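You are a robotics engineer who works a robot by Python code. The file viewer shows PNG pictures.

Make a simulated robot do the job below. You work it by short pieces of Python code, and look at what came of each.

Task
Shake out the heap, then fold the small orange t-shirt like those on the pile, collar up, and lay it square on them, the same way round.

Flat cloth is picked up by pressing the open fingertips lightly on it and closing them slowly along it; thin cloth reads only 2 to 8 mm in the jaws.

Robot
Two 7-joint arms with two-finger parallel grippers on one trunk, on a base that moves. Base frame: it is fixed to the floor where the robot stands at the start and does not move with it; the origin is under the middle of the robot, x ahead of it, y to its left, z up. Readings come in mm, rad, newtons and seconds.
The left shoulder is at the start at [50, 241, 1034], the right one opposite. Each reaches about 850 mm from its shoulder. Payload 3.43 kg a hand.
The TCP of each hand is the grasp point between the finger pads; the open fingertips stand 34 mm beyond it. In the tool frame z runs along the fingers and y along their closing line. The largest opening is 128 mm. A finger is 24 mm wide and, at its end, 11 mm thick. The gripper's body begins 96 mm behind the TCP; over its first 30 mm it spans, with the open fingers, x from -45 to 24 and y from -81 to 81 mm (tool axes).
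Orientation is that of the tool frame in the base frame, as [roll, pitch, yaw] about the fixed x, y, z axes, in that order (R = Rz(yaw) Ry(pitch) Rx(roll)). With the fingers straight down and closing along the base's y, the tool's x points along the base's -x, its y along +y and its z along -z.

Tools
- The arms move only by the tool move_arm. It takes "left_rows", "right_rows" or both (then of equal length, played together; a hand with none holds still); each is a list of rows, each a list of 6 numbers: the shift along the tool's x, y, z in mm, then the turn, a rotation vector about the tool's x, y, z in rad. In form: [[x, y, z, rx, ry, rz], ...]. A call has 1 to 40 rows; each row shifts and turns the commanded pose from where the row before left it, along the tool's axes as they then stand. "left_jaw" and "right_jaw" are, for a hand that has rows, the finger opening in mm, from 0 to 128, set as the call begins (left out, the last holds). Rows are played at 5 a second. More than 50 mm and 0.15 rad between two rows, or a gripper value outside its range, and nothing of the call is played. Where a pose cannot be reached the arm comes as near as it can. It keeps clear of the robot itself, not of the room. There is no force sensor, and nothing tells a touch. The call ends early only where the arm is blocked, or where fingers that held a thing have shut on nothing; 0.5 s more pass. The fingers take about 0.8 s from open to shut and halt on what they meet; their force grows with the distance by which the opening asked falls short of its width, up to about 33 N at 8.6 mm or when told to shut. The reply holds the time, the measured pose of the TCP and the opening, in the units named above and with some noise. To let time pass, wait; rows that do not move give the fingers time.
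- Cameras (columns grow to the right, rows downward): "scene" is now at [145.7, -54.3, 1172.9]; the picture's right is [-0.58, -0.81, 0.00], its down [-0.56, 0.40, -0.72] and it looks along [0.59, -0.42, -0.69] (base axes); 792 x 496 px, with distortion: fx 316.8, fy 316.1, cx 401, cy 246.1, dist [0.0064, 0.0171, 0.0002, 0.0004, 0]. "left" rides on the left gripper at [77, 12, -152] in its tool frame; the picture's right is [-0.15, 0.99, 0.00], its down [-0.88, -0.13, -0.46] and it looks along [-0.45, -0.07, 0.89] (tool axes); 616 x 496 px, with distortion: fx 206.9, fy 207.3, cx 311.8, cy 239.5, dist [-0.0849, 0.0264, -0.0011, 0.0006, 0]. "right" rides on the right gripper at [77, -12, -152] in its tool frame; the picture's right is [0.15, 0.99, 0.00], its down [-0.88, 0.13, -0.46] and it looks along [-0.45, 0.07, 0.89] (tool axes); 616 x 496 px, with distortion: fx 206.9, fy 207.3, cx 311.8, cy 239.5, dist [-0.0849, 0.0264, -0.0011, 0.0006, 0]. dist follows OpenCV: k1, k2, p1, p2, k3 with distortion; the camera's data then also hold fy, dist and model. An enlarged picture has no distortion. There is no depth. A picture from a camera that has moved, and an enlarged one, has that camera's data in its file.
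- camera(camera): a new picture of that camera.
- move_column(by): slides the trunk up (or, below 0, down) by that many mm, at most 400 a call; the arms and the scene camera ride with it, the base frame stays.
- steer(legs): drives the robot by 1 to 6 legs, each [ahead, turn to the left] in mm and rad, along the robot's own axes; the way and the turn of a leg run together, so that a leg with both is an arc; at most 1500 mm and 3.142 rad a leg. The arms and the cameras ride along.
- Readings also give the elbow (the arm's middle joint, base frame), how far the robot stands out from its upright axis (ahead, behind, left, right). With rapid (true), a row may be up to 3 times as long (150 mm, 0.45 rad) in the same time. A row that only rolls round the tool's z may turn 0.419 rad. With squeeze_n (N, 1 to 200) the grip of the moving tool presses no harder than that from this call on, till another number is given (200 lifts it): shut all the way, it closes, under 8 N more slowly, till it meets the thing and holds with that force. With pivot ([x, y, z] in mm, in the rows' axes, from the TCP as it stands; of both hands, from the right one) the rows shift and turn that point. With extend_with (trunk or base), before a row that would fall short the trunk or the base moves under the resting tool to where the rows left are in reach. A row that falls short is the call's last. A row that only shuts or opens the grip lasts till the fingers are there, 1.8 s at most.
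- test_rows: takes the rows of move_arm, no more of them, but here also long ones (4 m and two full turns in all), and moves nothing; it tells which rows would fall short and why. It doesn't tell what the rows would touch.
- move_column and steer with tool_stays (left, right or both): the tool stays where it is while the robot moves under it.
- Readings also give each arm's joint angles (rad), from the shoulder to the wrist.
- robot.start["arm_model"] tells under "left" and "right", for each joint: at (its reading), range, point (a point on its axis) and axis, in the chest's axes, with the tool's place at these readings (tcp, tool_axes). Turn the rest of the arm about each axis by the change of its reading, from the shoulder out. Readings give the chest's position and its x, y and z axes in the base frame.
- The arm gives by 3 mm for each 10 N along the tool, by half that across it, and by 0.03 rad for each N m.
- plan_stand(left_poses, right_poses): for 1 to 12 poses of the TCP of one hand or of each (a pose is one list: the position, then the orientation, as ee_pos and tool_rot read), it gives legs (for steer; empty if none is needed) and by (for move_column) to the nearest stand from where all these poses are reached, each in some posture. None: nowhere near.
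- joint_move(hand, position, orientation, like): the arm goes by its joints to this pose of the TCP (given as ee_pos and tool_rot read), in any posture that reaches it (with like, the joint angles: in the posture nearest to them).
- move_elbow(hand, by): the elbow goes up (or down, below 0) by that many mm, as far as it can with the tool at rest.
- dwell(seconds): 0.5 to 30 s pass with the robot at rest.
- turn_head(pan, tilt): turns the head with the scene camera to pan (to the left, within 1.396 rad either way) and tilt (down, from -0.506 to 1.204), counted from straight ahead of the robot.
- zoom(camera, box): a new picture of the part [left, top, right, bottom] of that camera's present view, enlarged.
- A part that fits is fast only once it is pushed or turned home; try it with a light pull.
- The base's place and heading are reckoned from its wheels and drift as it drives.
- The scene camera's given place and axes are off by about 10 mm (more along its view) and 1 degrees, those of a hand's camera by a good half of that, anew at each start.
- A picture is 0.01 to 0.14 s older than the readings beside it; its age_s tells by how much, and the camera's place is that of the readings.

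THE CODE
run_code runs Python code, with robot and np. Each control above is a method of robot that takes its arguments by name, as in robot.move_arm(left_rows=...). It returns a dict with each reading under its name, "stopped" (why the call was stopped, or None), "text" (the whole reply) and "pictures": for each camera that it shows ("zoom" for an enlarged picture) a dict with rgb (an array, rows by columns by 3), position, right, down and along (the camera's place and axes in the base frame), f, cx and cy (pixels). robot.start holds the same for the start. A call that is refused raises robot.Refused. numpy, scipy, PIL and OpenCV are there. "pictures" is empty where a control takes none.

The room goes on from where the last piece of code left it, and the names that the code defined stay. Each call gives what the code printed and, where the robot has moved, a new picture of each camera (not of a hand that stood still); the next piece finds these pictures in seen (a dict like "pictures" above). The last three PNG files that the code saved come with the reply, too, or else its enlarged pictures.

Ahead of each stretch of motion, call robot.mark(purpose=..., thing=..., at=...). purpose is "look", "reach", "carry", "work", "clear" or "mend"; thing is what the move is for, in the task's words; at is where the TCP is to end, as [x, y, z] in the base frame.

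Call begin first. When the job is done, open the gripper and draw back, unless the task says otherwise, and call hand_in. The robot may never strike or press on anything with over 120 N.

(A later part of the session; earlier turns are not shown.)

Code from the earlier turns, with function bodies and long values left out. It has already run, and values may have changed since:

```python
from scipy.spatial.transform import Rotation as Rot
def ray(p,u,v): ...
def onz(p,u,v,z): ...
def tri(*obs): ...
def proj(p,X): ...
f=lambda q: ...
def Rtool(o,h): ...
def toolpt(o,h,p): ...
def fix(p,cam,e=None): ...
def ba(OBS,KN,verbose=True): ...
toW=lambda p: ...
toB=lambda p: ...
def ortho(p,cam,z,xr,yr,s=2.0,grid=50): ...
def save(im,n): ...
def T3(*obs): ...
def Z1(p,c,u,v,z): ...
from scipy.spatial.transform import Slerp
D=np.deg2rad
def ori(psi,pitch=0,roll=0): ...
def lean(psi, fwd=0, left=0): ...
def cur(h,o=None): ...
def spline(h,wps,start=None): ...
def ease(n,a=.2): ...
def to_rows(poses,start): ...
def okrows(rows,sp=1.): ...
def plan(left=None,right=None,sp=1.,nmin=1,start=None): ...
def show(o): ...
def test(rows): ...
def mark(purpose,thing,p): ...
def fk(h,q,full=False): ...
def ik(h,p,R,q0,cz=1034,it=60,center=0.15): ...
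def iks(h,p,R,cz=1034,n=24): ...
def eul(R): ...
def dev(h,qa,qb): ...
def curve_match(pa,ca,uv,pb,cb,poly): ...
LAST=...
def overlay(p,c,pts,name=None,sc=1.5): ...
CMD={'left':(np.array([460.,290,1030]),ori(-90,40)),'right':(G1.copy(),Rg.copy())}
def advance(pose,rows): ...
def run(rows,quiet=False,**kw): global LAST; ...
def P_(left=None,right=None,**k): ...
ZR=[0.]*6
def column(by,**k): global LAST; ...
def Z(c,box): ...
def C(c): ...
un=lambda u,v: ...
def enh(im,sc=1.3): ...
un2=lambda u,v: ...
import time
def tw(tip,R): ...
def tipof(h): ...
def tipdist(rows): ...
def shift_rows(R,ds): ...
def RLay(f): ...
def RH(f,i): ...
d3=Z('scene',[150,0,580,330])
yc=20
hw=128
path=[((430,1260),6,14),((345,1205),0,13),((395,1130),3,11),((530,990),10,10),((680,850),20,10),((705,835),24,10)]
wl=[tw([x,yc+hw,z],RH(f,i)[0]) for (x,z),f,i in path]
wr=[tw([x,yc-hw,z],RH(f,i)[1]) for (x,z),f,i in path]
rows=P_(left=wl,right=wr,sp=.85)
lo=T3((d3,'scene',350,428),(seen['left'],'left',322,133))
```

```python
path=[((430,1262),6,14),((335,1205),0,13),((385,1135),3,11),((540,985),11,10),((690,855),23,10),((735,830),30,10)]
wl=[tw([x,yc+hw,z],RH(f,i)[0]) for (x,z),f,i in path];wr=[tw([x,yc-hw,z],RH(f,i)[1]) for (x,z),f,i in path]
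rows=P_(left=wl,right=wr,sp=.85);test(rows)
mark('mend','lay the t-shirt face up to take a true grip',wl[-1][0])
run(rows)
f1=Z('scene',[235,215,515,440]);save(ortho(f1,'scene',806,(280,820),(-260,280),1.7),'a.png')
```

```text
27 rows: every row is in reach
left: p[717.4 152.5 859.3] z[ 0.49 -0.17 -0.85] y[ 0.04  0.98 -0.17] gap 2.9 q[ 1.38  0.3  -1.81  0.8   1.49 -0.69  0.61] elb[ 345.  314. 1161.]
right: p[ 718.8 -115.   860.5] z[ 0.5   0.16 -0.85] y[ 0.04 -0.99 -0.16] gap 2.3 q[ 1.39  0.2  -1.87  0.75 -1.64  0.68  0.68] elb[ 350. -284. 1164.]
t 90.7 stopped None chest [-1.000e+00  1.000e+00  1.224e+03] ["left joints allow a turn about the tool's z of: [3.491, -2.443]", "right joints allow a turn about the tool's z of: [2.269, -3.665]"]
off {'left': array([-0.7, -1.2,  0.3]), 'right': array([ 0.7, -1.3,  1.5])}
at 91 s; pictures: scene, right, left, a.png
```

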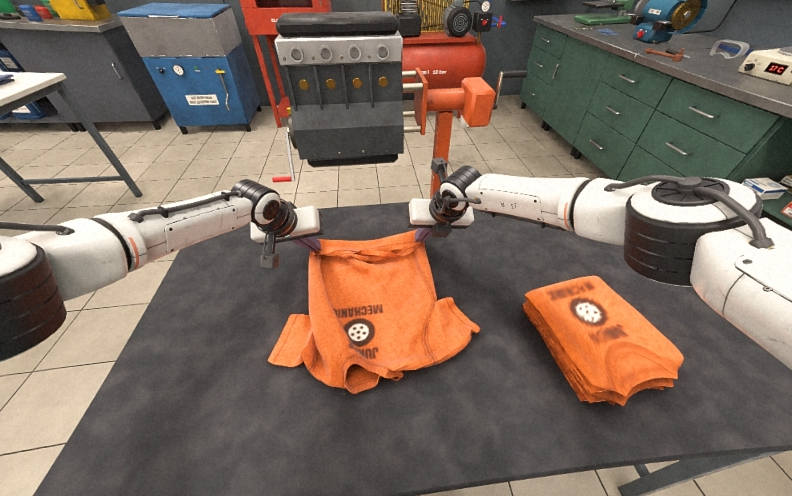

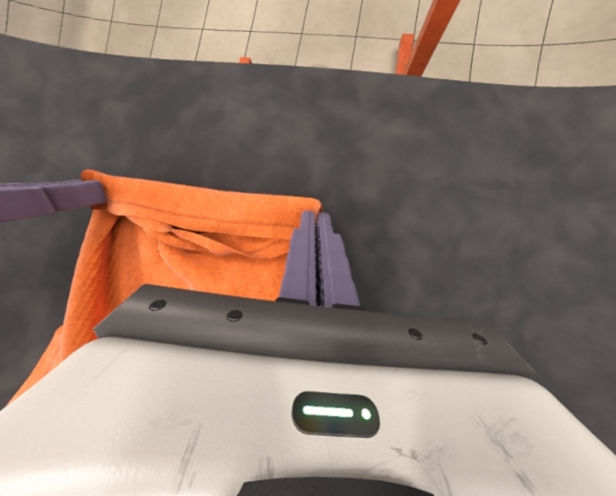

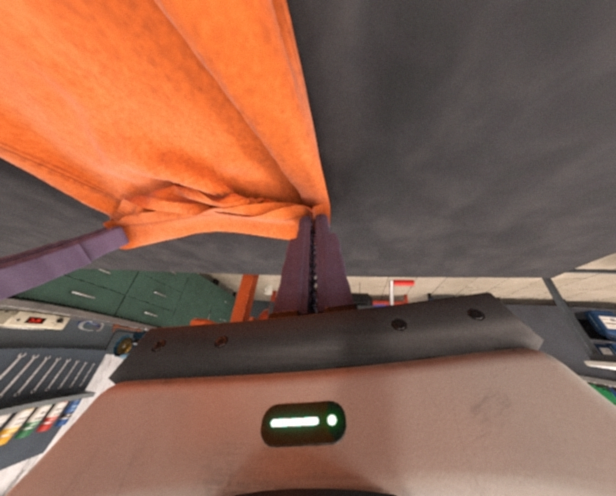

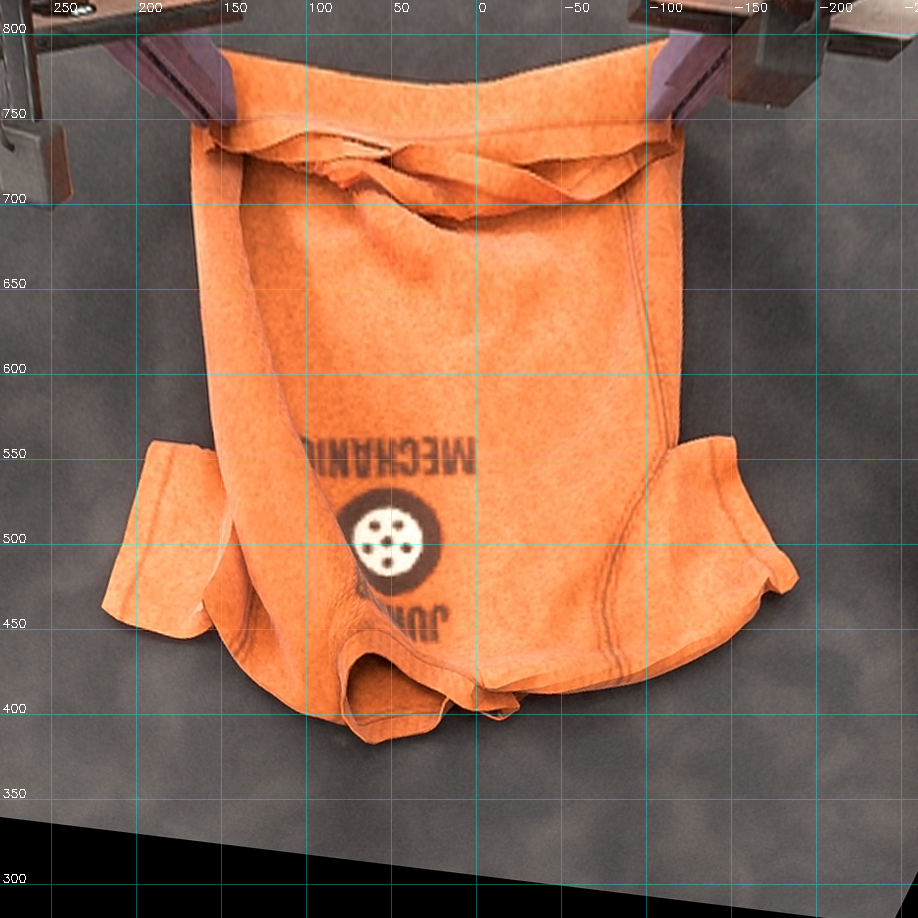

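```python
m1=Z('scene',[258,300,388,400]);m2=Z('scene',[360,290,490,395]);m3=Z('scene',[295,225,445,290])
```

```text
at 91 s; pictures: 139_zoom.png, 140_zoom.png, 141_zoom.png
```

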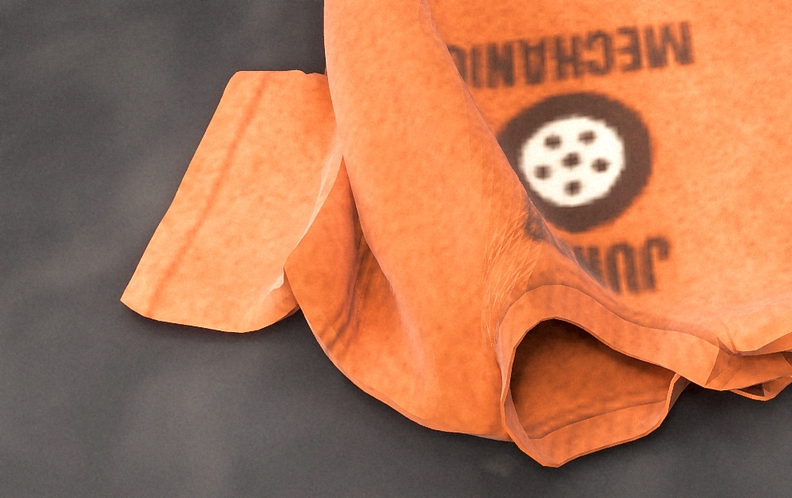

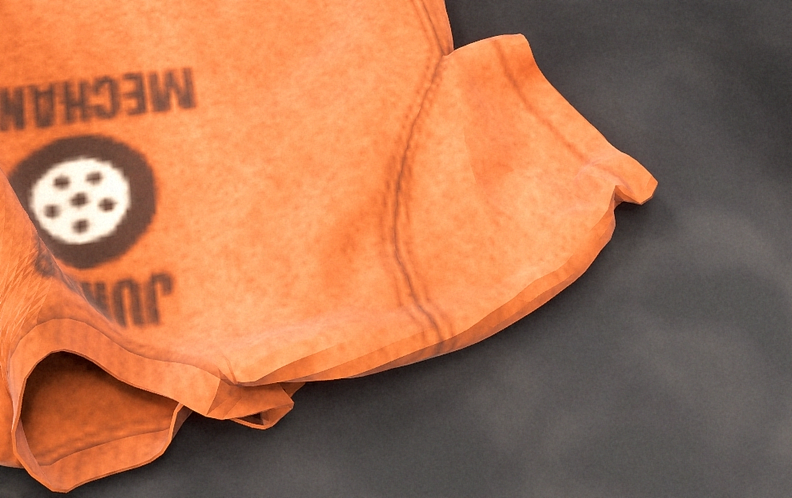

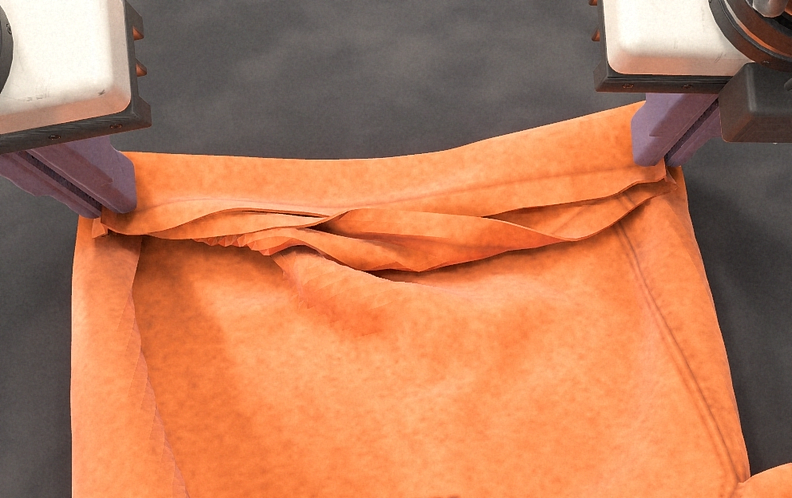

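```python
mark('clear','hem of the t-shirt',CMD['left'][0]+[-20,0,60])
run({'left_rows':[ZR]*2,'right_rows':[ZR]*2},left_jaw=31,right_jaw=31,quiet=True)
def edge_ori(psi,nrm,tilt=4):
    # fingers lean by tilt toward nrm (the inward normal), so the outer finger is the lower one
    return lean(psi,tilt*nrm[0],tilt*nrm[1])
nL=np.array([.64,-.77,0]);nR=np.array([.975,.22,0])
SL=np.array([432.,138,0]);SR=np.array([417.,-85,0])
RSL=edge_ori(-140,nL);RSR=edge_ori(-257,nR)
wl=[tw(tipof('left')+[-25,5,50],lean(-5,26,-10)),tw([560,150,900],lean(-70,12,-8)),tw(SL+3*nL+[0,0,862],RSL)]
wr=[tw(tipof('right')+[-25,-5,50],lean(-183,26,10)),tw([560,-100,900],lean(-220,12,6)),tw(SR+3*nR+[0,0,862],RSR)]
rows=P_(left=wl,right=wr);test(rows)
mark('reach','both shoulders of the t-shirt',wl[-1][0])
run(rows)
g1=Z('left',[225,130,405,290]);g2=Z('right',[225,130,405,290])
```

```text
21 rows: every row is in reach
left: p[431.8 136.3 896.4] z[ 0.05 -0.06 -1.  ] y[ 0.64 -0.77  0.07] gap 30.8 q[ 1.64  0.63 -1.96  1.87  1.49 -1.15 -1.19] elb[ 312.  410. 1237.]
right: p[417.8 -85.4 896.1] z[ 0.07  0.01 -1.  ] y[-0.97 -0.23 -0.07] gap 31.3 q[ 1.67  0.44 -2.    1.87 -1.67  1.15  2.78] elb[ 335. -358. 1247.]
t 96.8 stopped None chest [-1.000e+00  1.000e+00  1.226e+03] ["left joints allow a turn about the tool's z of: [1.745, -4.189]", "right joints allow a turn about the tool's z of: [0.175, -5.76]"]
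off {'left': array([-0.6, -1.2,  0.5]), 'right': array([ 0.2, -0.6,  0.2])}
at 97 s; pictures: scene, right, left, 145_zoom.png, 146_zoom.png
```

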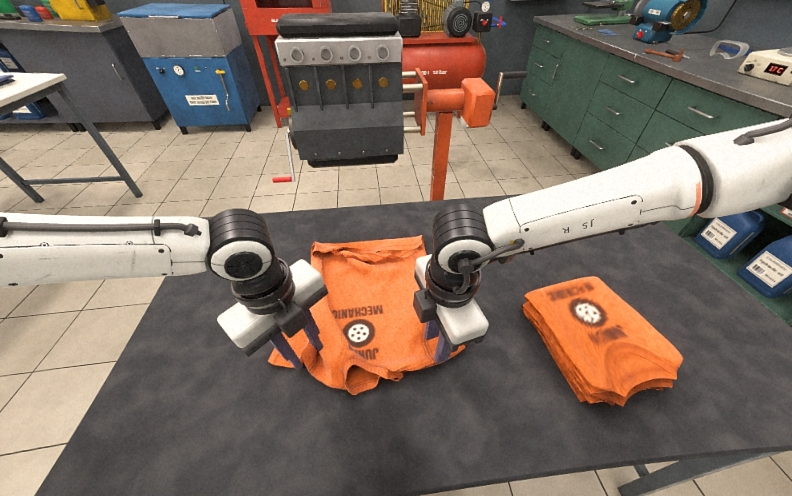

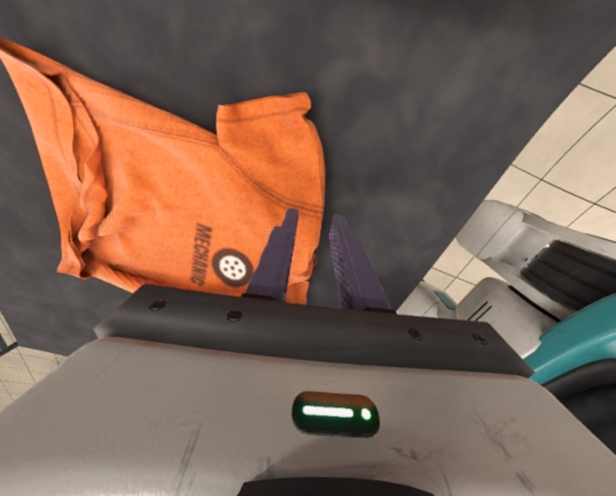

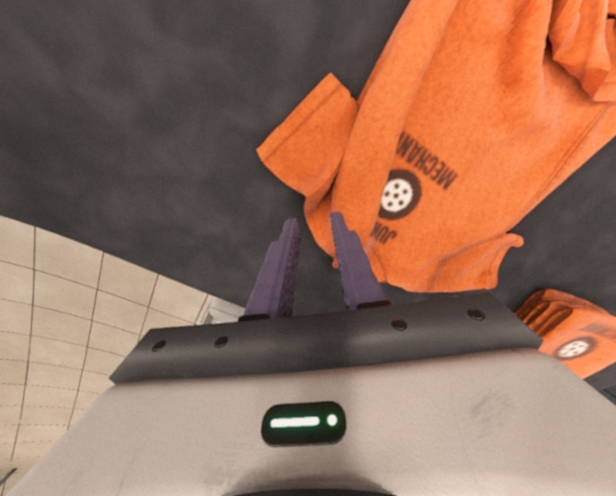

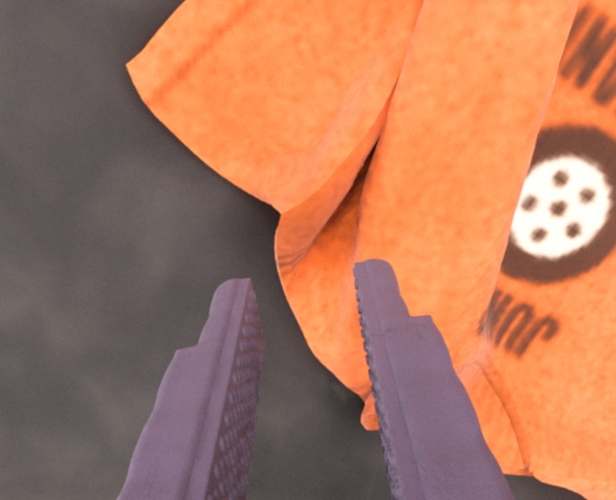

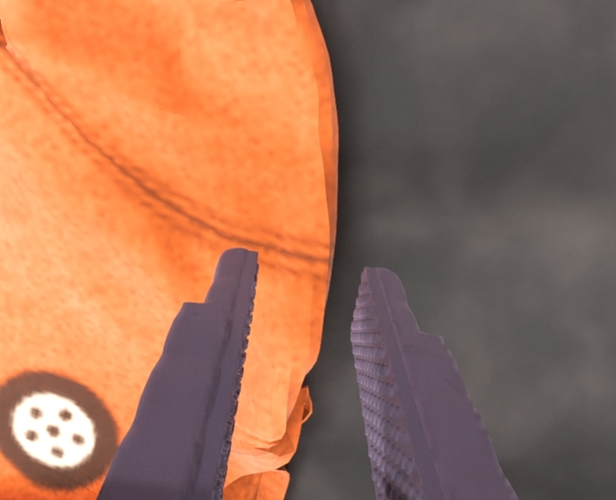

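```python
print('R',T3((g2,'right',331,253),(m2,'scene',441,350)))
print('L',T3((g1,'left',280,262),(m1,'scene',333,356)))
print('Lfold',T3((g1,'left',281,213),(m1,'scene',285,268)),'cuff',T3((g1,'left',127,66),(m1,'scene',121,299)))
eL=[(276,240),(282,285),(305,335),(330,370),(360,400)]
for uv in[(305,318),(345,375),(385,402),(430,428)]: print(curve_match(m1,'scene',uv,g1,'left',eL))
eR=[(315,20),(335,100),(338,180),(331,270),(320,350),(303,385)]
for uv in[(540,308),(480,341),(400,366),(350,377)]: print(curve_match(m2,'scene',uv,g2,'right',eR))
print('ridge',curve_match(m1,'scene',(385,280),g1,'left',[(380,135),(362,190),(355,260)]),curve_match(m1,'scene',(355,200),g1,'left',[(400,80),(380,135),(362,190),(355,260)]))
```

```text
R (array([413. , -83.9, 815.8]), [0.9, 0.9])
L (array([427.3, 138.3, 813.5]), [0.5, 0.5])
Lfold (array([449.4, 151.9, 838.9]), [0.5, 0.5]) cuff (array([460.4, 217.8, 810.9]), [0.1, 0.1])
(array([434.7, 144.9, 829.8]), [0.0, 0.0])
(array([419.3, 132.8, 815. ]), [0.1, 0.1])
(array([408.4, 118.3, 814. ]), [0.0, 0.0])
(array([398.9, 102.9, 810.7]), [0.0, 0.0])
(array([ 427.9, -125.7,  811.4]), [0.1, 0.1])
(array([417. , -99.4, 812.2]), [0.1, 0.1])
(array([406.6, -66. , 821.7]), [0.0, 0.0])
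(array([402.4, -46.5, 826.4]), [0.1, 0.1])
ridge (array([451.5, 120. , 819.1]), [0.0, 0.0]) (array([485.8, 133.3, 819.2]), [0.1, 0.1])
at 97 s; pictures: none, as the robot has not moved
```

```python
nL=np.array([.70,-.71,0]);nR=np.array([.965,.26,0])
SL=np.array([420.,133,0]);SR=np.array([413.,-84,0])
RSL=edge_ori(-135.5,nL);RSR=edge_ori(-255,nR)
tL=SL+2.5*nL+[0,1,801.2];tR=SR+2.5*nR+[0,0,801.2]
rows=P_(left=[tw(tL+[0,0,25],RSL),tw(tL,RSL)],right=[tw(tR+[0,0,25],RSR),tw(tR,RSR)],sp=.4)
mark('reach','both shoulders of the t-shirt',tL+[0,0,34])
run(rows)
g1=Z('left',[255,160,375,280]);g2=Z('right',[255,160,375,280])
```

```text
left: p[420.  132.6 835.7] z[ 0.05 -0.05 -1.  ] y[ 0.7  -0.71  0.07] gap 30.8 q[ 1.54  0.58 -2.04  1.84  1.37 -1.05 -1.05] elb[ 319.  398. 1207.]
right: p[414.1 -84.  836. ] z[ 0.07  0.01 -1.  ] y[-0.96 -0.26 -0.07] gap 31.3 q[ 1.57  0.4  -2.08  1.8  -1.77  1.06  2.77] elb[ 341. -346. 1214.]
t 98.1 stopped None chest [-1.000e+00  1.000e+00  1.223e+03] ["left joints allow a turn about the tool's z of: [1.92, -4.189]", "right joints allow a turn about the tool's z of: [0.175, -5.76]"]
off {'left': array([-0.1, -1.3,  0.6]), 'right': array([ 1. , -0. ,  0.9])}
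at 98 s; pictures: scene, right, left, 149_zoom.png, 150_zoom.png
```

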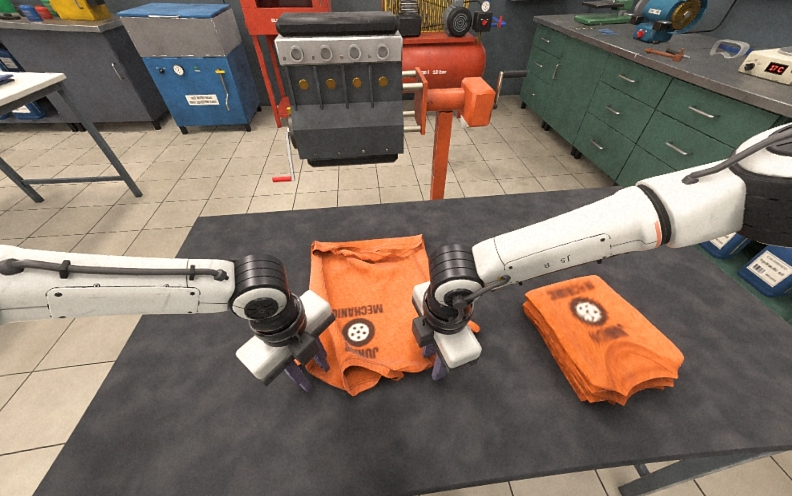

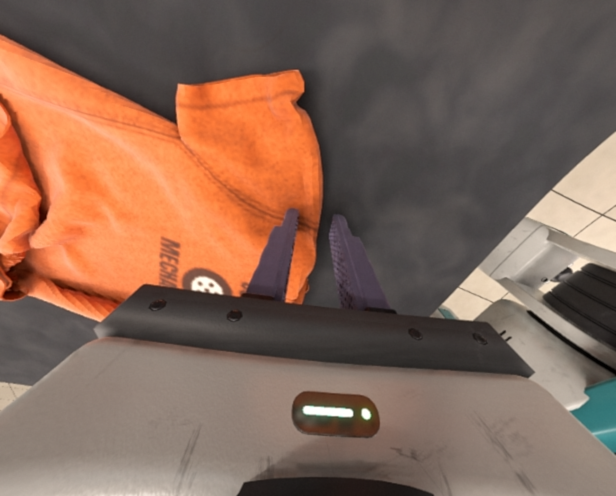

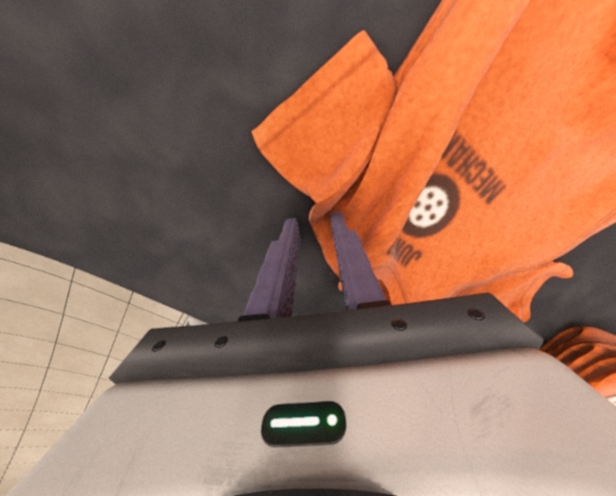

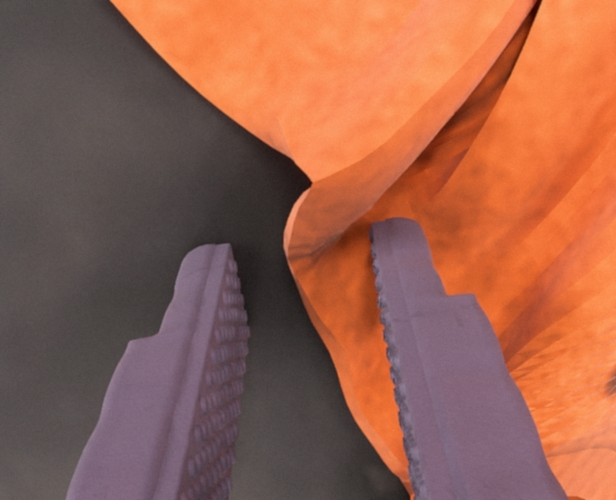

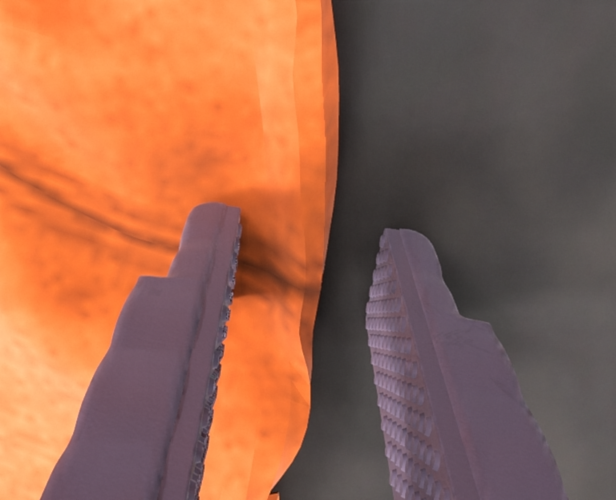

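```python
n=7
rows={'left_rows':shift_rows(RSL,[[0,0,-.3]]+[nL*12/n]*n+[[0,0,0]]*2),'right_rows':shift_rows(RSR,[[0,0,-.3]]+[nR*11/n]*n+[[0,0,0]]*2)}
run(rows,left_jaw=0,right_jaw=0,squeeze_n=7)
g1=Z('left',[255,160,375,280]);g2=Z('right',[255,160,375,280])
```

```text
left: p[427.8 124.5 836. ] z[ 0.05 -0.05 -1.  ] y[ 0.7  -0.71  0.07] gap 2.5 q[ 1.54  0.55 -2.02  1.8   1.39 -1.06 -1.06] elb[ 324.  389. 1205.]
right: p[423. -82. 836.] z[ 0.07  0.02 -1.  ] y[-0.96 -0.26 -0.07] gap 2.5 q[ 1.57  0.39 -2.06  1.76 -1.74  1.06  2.74] elb[ 342. -342. 1212.]
t 102.5 stopped None chest [-1.000e+00  1.000e+00  1.223e+03] ["left joints allow a turn about the tool's z of: [1.92, -4.189]", "right joints allow a turn about the tool's z of: [0.349, -5.76]"]
off {'left': array([-0.7, -0.9,  1.2]), 'right': array([-0.8, -0.9,  1.2])}
at 102 s; pictures: scene, right, left, 153_zoom.png, 154_zoom.png
```

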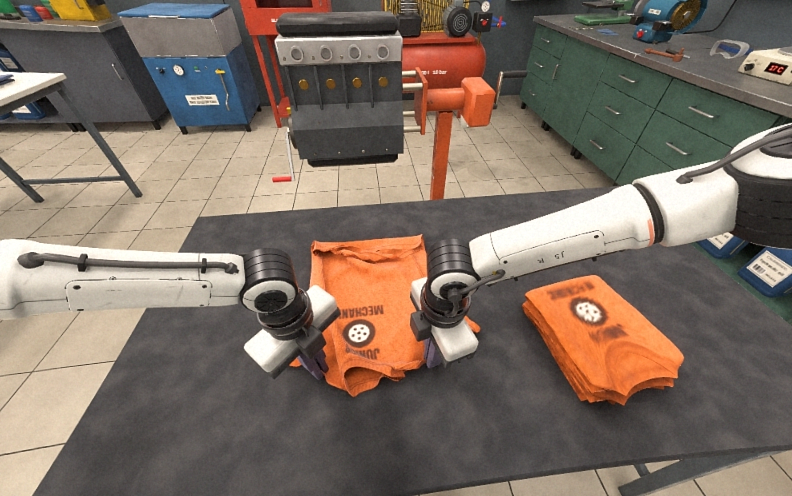

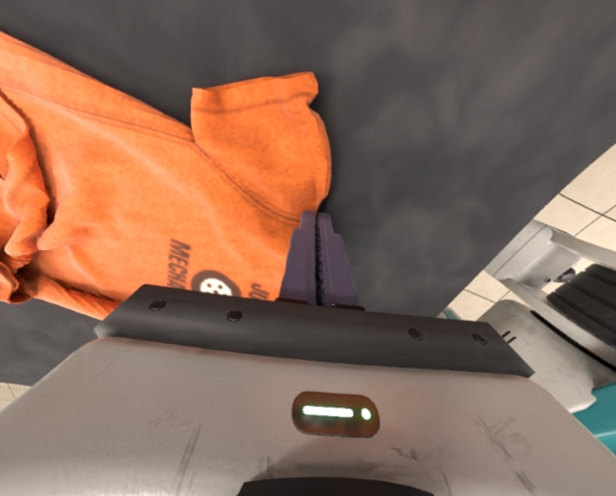

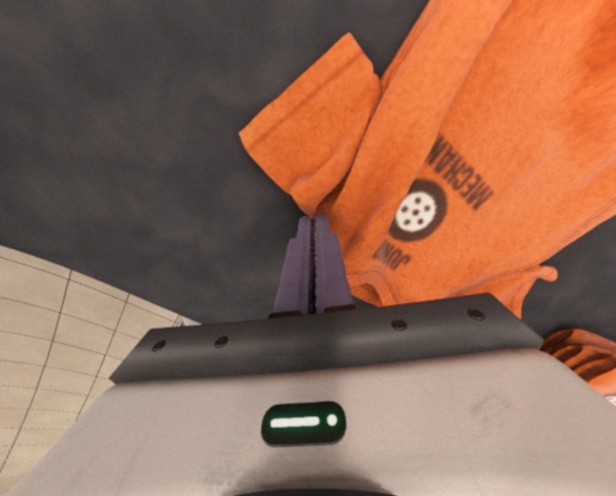

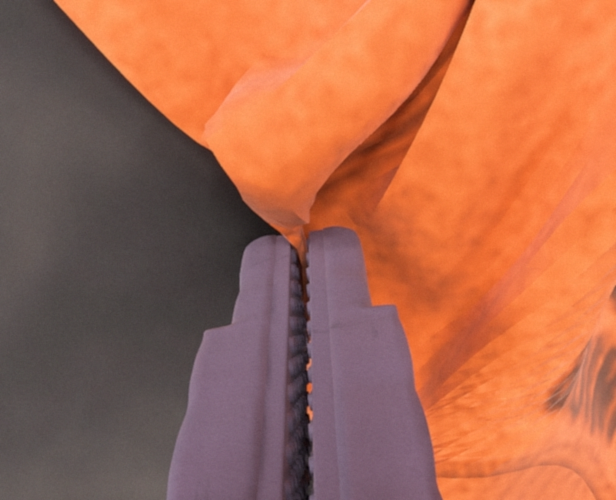

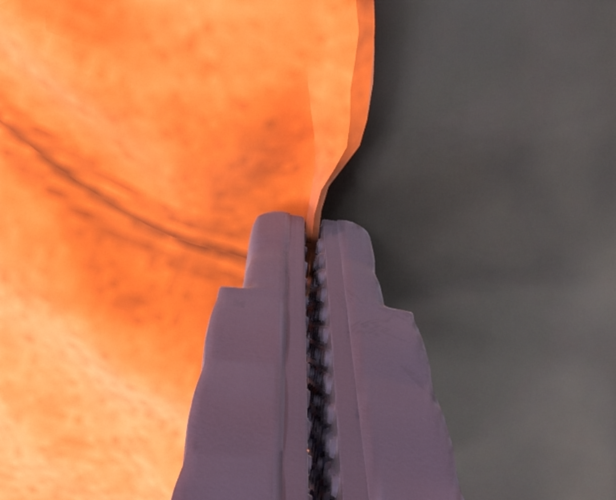

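```python
yc=22;hw=123
wl=[tw([435,132,870],lean(-122,3,-6)),tw([470,yc+hw,1060],lean(-95,5,-14)),tw([505,yc+hw,1315],lean(-90,8,-18))]
wr=[tw([432,-86,870],lean(-260,4,4)),tw([470,yc-hw,1060],lean(-268,5,14)),tw([505,yc-hw,1315],lean(-270,8,18))]
rows=P_(left=wl,right=wr,sp=.95);print(tipdist(rows))
RL,RR=wl[-1][1],wr[-1][1]
ds=[[0,0,0]]+[[22,0,-75],[0,0,0],[-22,0,75],[0,0,0]]*2+[[22,0,-75],[0,0,0],[-14,0,45],[-8,0,12]]
rows2={'left_rows':rows['left_rows']+shift_rows(RL,ds),'right_rows':rows['right_rows']+shift_rows(RR,ds)}
t=robot.test_rows(**rows2)['text'];print(t)
if 'every row' in t:
    mark('work','shake out the t-shirt by both shoulders',wl[-1][0])
    run(rows2,rapid=True,squeeze_n=200)
    time.sleep(2)
    d3=Z('scene',[150,0,580,330])
```

```text
[207. 212. 220. 229. 238. 245. 248. 249. 249. 249. 249. 249. 249. 248.]
every row is in reach
left: p[ 499.9  155.4 1329.6] z[ 0.14 -0.31 -0.94] y[0.99 0.02 0.14] gap 2.2 q[ 2.23  0.55 -1.56  1.17  2.13 -1.78 -0.78] elb[ 267.  387. 1393.]
right: p[ 499.8 -111.5 1330.1] z[ 0.14  0.31 -0.94] y[-0.99  0.02 -0.14] gap 2.2 q[ 2.23  0.45 -1.56  1.14 -1.    1.75  2.41] elb[ 275. -358. 1401.]
t 108.3 stopped None chest [-1.000e+00  1.000e+00  1.224e+03] ["left joints allow a turn about the tool's z of: [2.269, -4.014]", "right joints allow a turn about the tool's z of: [0.698, -5.411]"]
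off {'left': array([-0.4, -0.1,  0.6]), 'right': array([-0.6,  0. ,  1.1])}
at 111 s; pictures: scene, right, left, 158_zoom.png
```

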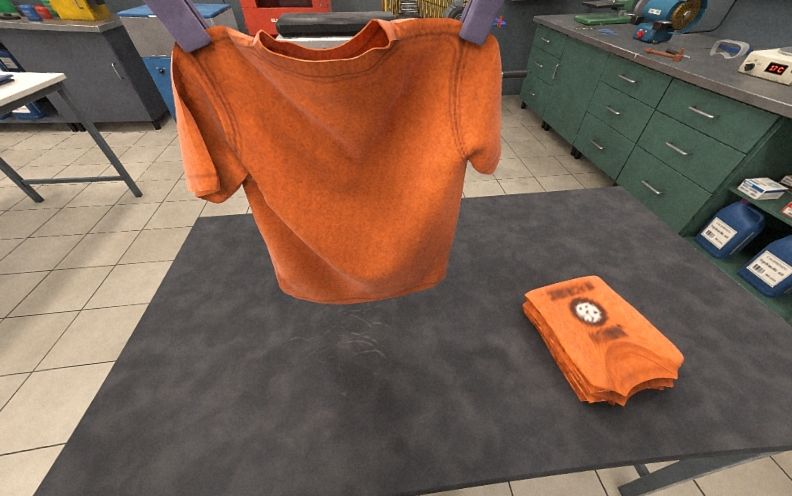

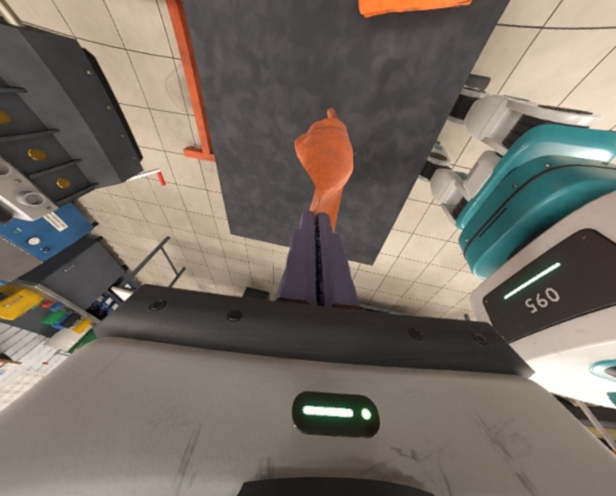

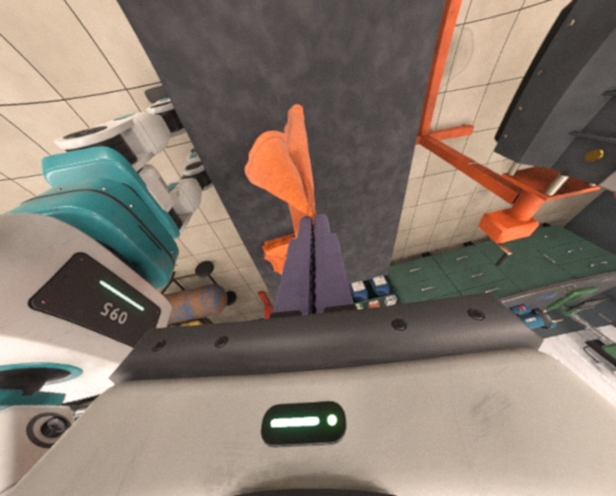

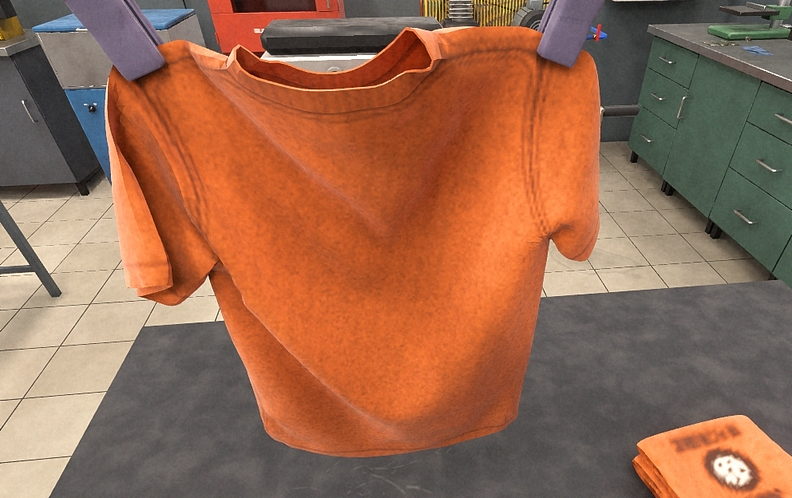

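```python
yc=12;hw=128
def RLay(f): return lean(-90,f,-16),lean(-270,f,16)
path=[((390,1255),3),((303,1203),-2),((345,1135),1),((495,988),10),((650,845),18),((700,813),21)]
wl=[tw([x,yc+hw,z],RLay(f)[0]) for (x,z),f in path];wr=[tw([x,yc-hw,z],RLay(f)[1]) for (x,z),f in path]
rows=P_(left=wl,right=wr,sp=.75)
t=robot.test_rows(**rows)['text'];print(t)
if 'every row' in t:
    mark('work','lay the t-shirt flat, face down',wl[-1][0])
    run(rows)
    f1=Z('scene',[235,215,515,460]);save(ortho(f1,'scene',806,(260,800),(-260,280),1.7),'a.png')
```

```text
every row is in reach
left: p[687.5 148.1 844.4] z[ 0.35 -0.27 -0.9 ] y[0.93 0.05 0.35] gap 2.2 q[ 1.34  0.33 -1.74  0.78  1.71 -0.8  -1.17] elb[ 341.  323. 1151.]
right: p[ 688.6 -124.9  844.8] z[ 0.36  0.27 -0.89] y[-0.93  0.05 -0.36] gap 2.2 q[ 1.35  0.27 -1.76  0.75 -1.44  0.79  2.01] elb[ 344. -304. 1152.]
t 118.1 stopped None chest [-1.000e+00  1.000e+00  1.223e+03] ["left joints allow a turn about the tool's z of: [1.745, -4.189]", "right joints allow a turn about the tool's z of: [1.047, -4.887]"]
off {'left': array([-0.5, -1.1,  0.9]), 'right': array([0.6, 0.2, 1.3])}
at 118 s; pictures: scene, right, left, a.png
```

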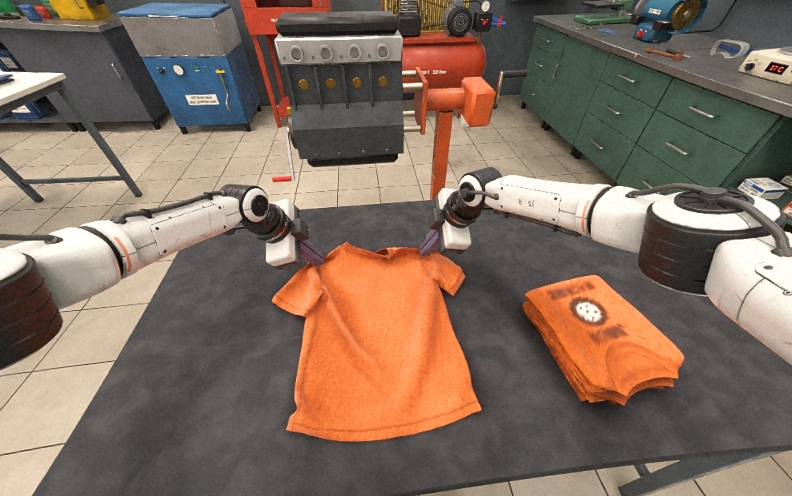

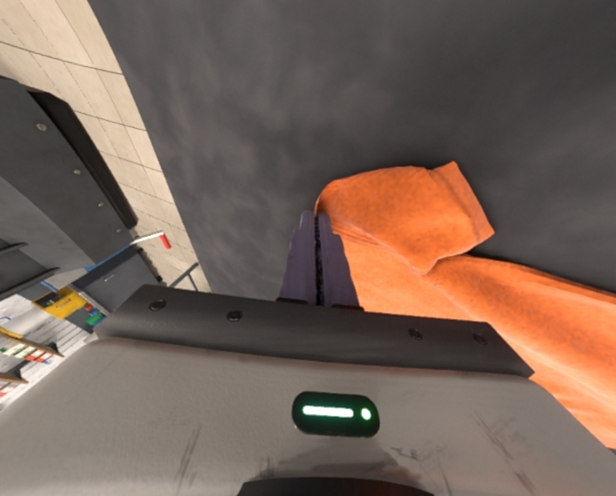

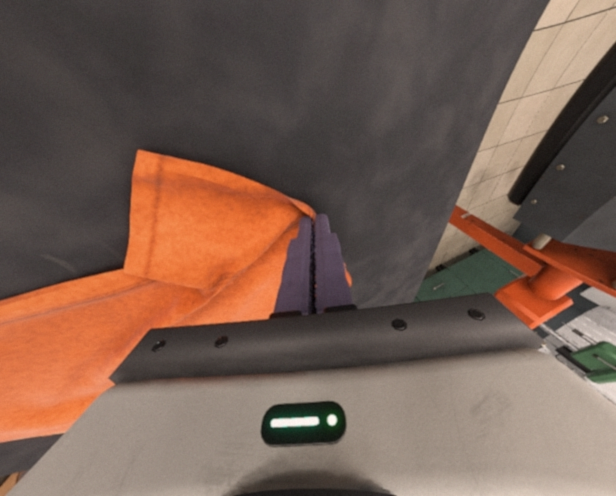

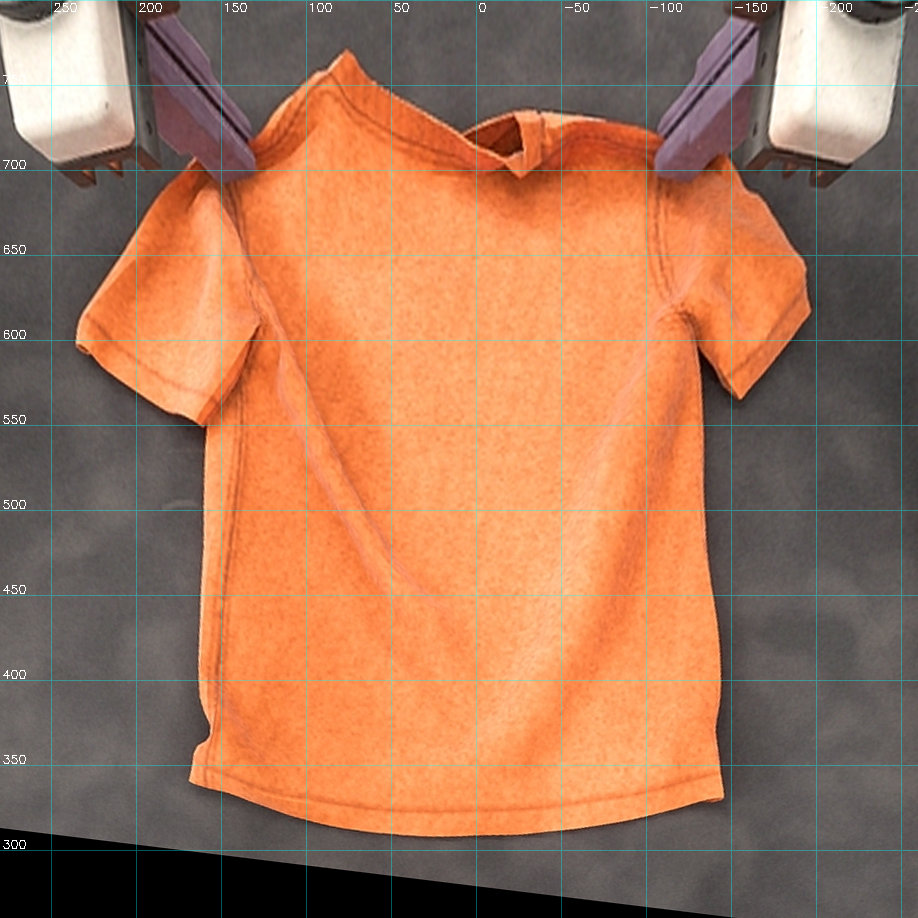

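```python
RL,RR=CMD['left'][1],CMD['right'][1]
ds=[[2,0,1],[7,0,3],[9,0,3],[10,0,2],[8,0,5],[0,0,16],[-6,0,22]]
mark('clear','shoulders of the t-shirt',CMD['left'][0]+[30,0,52])
rows={'left_rows':shift_rows(RL,ds),'right_rows':shift_rows(RR,ds)}
t=robot.test_rows(**rows)['text'];print(t)
if 'every row' in t:
    run(rows,left_jaw=31,right_jaw=31,squeeze_n=200)
    f1=Z('scene',[235,215,515,460]);save(ortho(f1,'scene',807,(260,800),(-260,280),1.7),'a.png')
    f2=Z('scene',[265,225,475,325]);save(f2['rgb'],'b.png')
```

```text
every row is in reach
left: p[718.5 148.4 896. ] z[ 0.35 -0.27 -0.9 ] y[0.93 0.05 0.35] gap 31.1 q[ 1.4   0.22 -1.66  0.56  1.76 -0.92 -1.3 ] elb[ 352.  291. 1170.]
right: p[ 718.3 -125.8  896.3] z[ 0.36  0.27 -0.9 ] y[-0.93  0.05 -0.36] gap 31.1 q[ 1.18  0.09 -0.75  0.53 -2.24  1.15  1.8 ] elb[ 341. -255. 1121.]
t 121.4 stopped None chest [-1.000e+00  1.000e+00  1.224e+03] ["left joints allow a turn about the tool's z of: [1.571, -4.363]", "right joints allow a turn about the tool's z of: [1.222, -4.887]"]
off {'left': array([ 0.5, -0.7,  0.5]), 'right': array([ 0.4, -0.6,  0.8])}
at 121 s; pictures: scene, right, left, a.png, b.png
```

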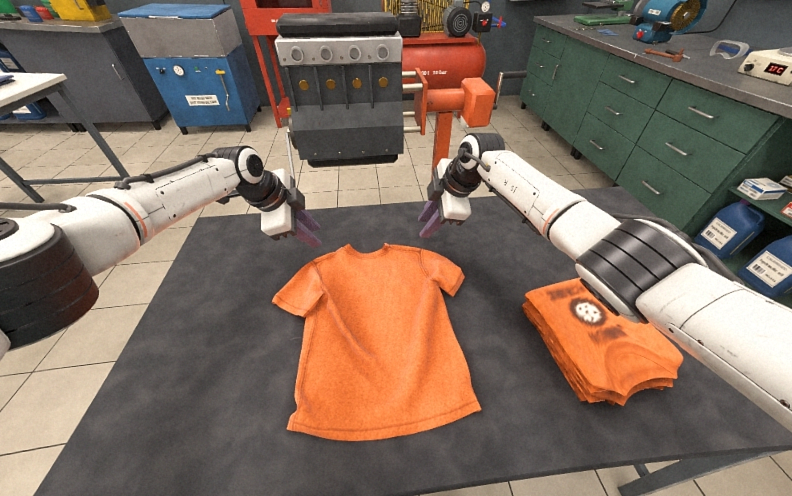

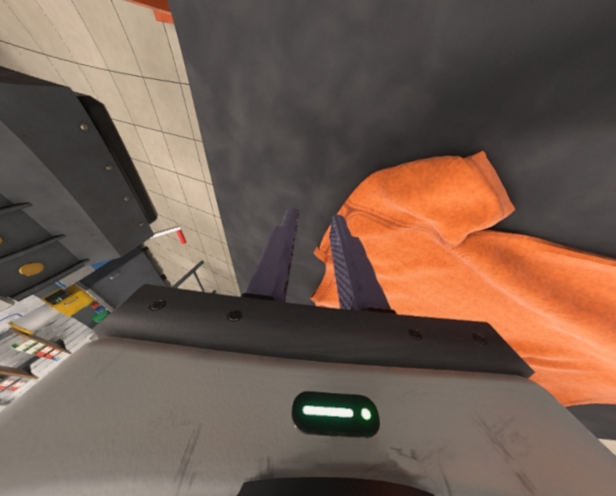

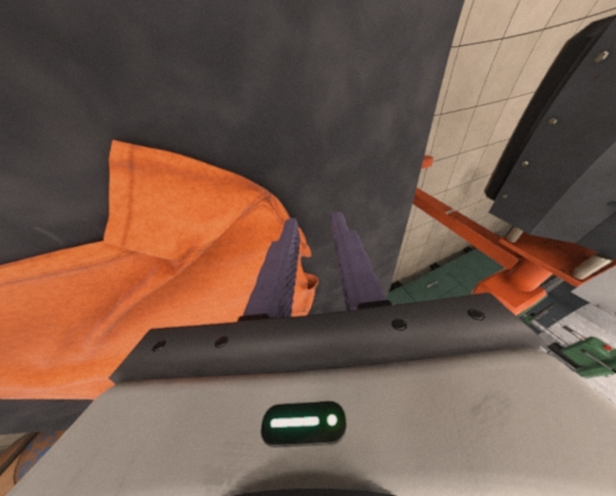

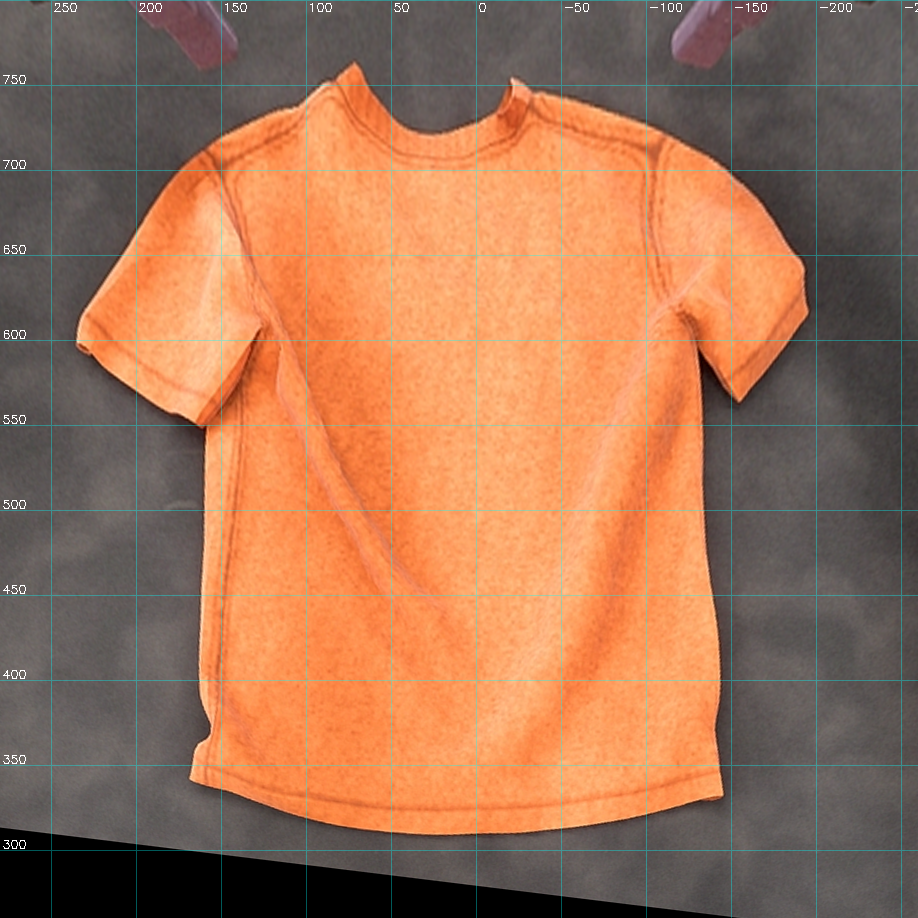

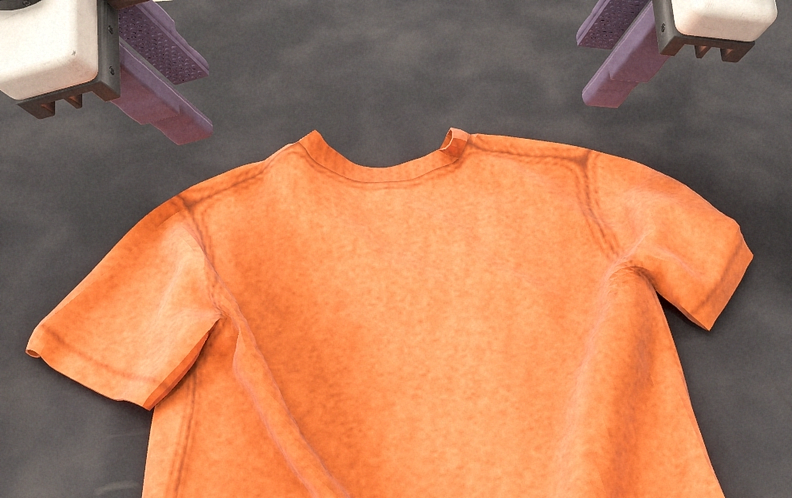

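```python
def pinch_pose(edge,n,psi,along=0.,tilt=4.,gap=31.,bite=17.,zlow=799.3):
    """edge pinch: n = inward normal; the fingers lean by tilt toward n and by along toward psi"""
    n=np.array([n[0],n[1],0.]);n/=np.linalg.norm(n)
    R=Rot.from_rotvec(np.cross([0,0,-1],n)*D(tilt)).as_matrix()@ori(psi,along)
    cs=np.array([R@np.array([a,b,0]) for a in(-11,11) for b in(-gap/2-9,gap/2+9)])
    # the lower corner of a leaning finger is where it bites
    tip=np.array([edge[0],edge[1],0.])+n*(bite-gap/2);tip[2]=zlow-cs[:,2].min()
    return tip,R,n
tL,RpL,nL=pinch_pose([648,199],[-.62,-.785],-38.3,along=18)
tR,RpR,nR=pinch_pose([352,166],[0,-1],-180,along=0)
print(tL,tR)
wl=[tw([690,185,862],lean(-62,16,-15)),tw(tL+[-3,3,42],RpL)]
wr=[tw([560,-40,885],lean(-230,10,12)),tw([390,130,872],lean(-190,2,0)),tw(tR+[0,0,42],RpR)]
rows=P_(left=wl,right=wr);print(robot.test_rows(**rows)['text'])
st={'left':wl[-1],'right':wr[-1]}
def foldpath(t0,R0_,y1,R1,h,z1,x1=None,k=5):
    x1=t0[0] if x1 is None else x1
    sl=Slerp([0,1],Rot.from_matrix([R0_,R1]));out=[]
    for a in np.linspace(0,np.pi,k+1)[1:]:
        s=(1-np.cos(a))/2;s=.5*s+.5*a/np.pi
        out.append(tw([t0[0]+(x1-t0[0])*s,t0[1]+(y1-t0[1])*s,t0[2]+(z1-t0[2])*a/np.pi+h*np.sin(a)],sl(a/np.pi).as_matrix()))
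    return out
fl=foldpath(tL+11*nL,RpL,33,lean(35,20,-8),60,816);fr=foldpath(tR+11*nR,RpR,62,lean(-180,0,0),32,811)
full=P_(left=wl+[tw(tL,RpL)]+fl,right=wr+[tw(tR,RpR)]+fr)
r2=plan(left=[tw(tL,RpL)],right=[tw(tR,RpR)],start=st);r3=plan(left=fl,right=fr,start={'left':tw(tL,RpL),'right':tw(tR,RpR)})
allr={k:rows[k]+r2[k]+r3[k] for k in rows};print(len(allr['left_rows']),robot.test_rows(**allr)['text'])
```

```text
[647.07029049 197.8228678  804.3999149 ] [352.         164.5        801.00903361]
right hand would fall short: row 13 (row 13: the arm would meet the robot's body; short by 19.0 mm and 0.052 rad; no clear posture reaches the last pose from here; it does with the tool turned by [0.262, 0.035, 0.0] rad about the base axes; with extend_with the robot looks for a place from which the rows are in reach)
25 right hand would fall short: row 13, 14 (row 13: the arm would meet the robot's body; short by 19.0 mm and 0.052 rad; another posture of the arm reaches the last pose; with extend_with the robot looks for a place from which the rows are in reach)
at 121 s; pictures: scene
```

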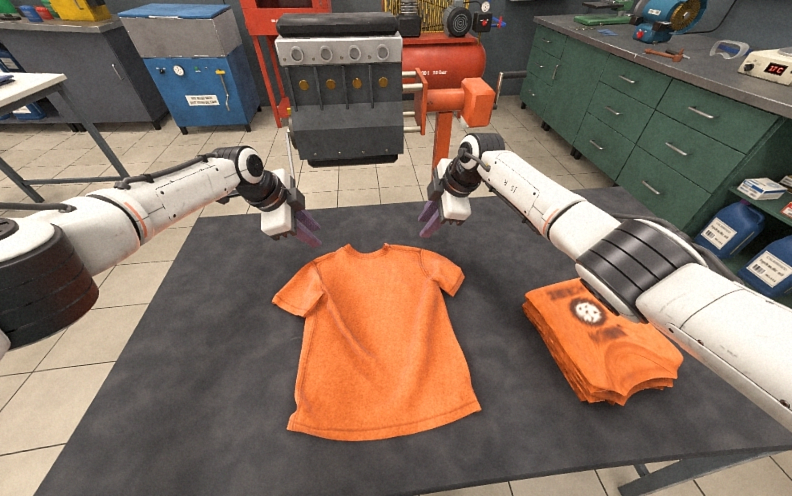

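```python
qr=np.array(LAST['right_joint angles'])
for czz in(1224,1100):
  for al,ti in[(0,4),(12,4),(-12,4),(0,0),(0,-4),(-20,2)]:
    t_,R_,_=pinch_pose([352,166],[0,-1],-180,along=al,tilt=ti)
    q,e,m,el=ik('right',tw(t_,R_)[0],R_,[1.5,0,-1.9,1.3,-1.5,1.2,1.5],czz);s=''
    if czz==1224:
        rr_=P_(right=[tw([560,-40,885],lean(-230,10,12)),tw([390,110,872],lean(-190,2,0)),tw(t_+[0,0,30],R_),tw(t_,R_)],left=wl)
        s=robot.test_rows(**rr_)['text'][:130]
    print(czz,al,ti,q.round(2),round(e),el.round(),s)
```

```text
1224 0 4 [ 1.25 -0.38 -1.75  1.09 -1.82  1.45  1.51] 0 [ 315. -109. 1131.] right hand would fall short: row 13, 15 (row 13: the arm would meet the robot's body; short by 23.0 mm and 0.052 rad; no clear pos
1224 12 4 [ 1.22 -0.4  -1.69  0.81 -1.64  1.51  1.27] 27 [ 310. -102. 1128.] right hand would fall short: row 13, 14, 15 (row 13: the arm would meet the robot's body; short by 5.0 mm and 0.017 rad; no clear 
1224 -12 4 [ 1.25 -0.37 -1.81  1.27 -2.02  1.47  1.73] 0 [ 316. -110. 1131.] right hand would fall short: row 13, 14 (row 13: the arm would meet the robot's body; short by 20.0 mm and 0.07 rad; no clear post
1224 0 0 [ 1.25 -0.31 -1.75  1.18 -1.83  1.39  1.54] 0 [ 324. -129. 1129.] right hand would fall short: row 14, 15 (row 14: the arm would meet the robot's body; short by 12.0 mm and 0.017 rad; the last pos
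1224 0 -4 [ 1.25 -0.24 -1.74  1.27 -1.85  1.33  1.56] 0 [ 330. -149. 1127.] every row is in reach
1224 -20 2 [ 1.24 -0.36 -1.86  1.39 -2.18  1.49  1.87] 0 [ 316. -114. 1127.] right hand would fall short: row 14, 16 (row 14: the arm would meet the robot's body; short by 20.0 mm and 0.105 rad; no clear pos
1100 0 4 [ 1.62 -0.36 -1.73  1.23 -1.46  1.49  1.57] 0 [ 333. -114. 1112.] 
1100 12 4 [ 1.58 -0.39 -1.71  0.99 -1.3   1.57  1.37] 0 [ 330. -105. 1099.] 
1100 -12 4 [ 1.67 -0.37 -1.75  1.41 -1.64  1.48  1.78] 0 [ 331. -110. 1123.] 
1100 0 0 [ 1.62 -0.29 -1.72  1.32 -1.49  1.43  1.6 ] 0 [ 341. -133. 1110.] 
1100 0 -4 [ 1.61 -0.23 -1.7   1.4  -1.51  1.37  1.62] 0 [ 348. -152. 1109.] 
1100 -20 2 [ 1.67 -0.37 -1.77  1.54 -1.79  1.49  1.93] 0 [ 331. -111. 1125.]
at 121 s; pictures: scene
```

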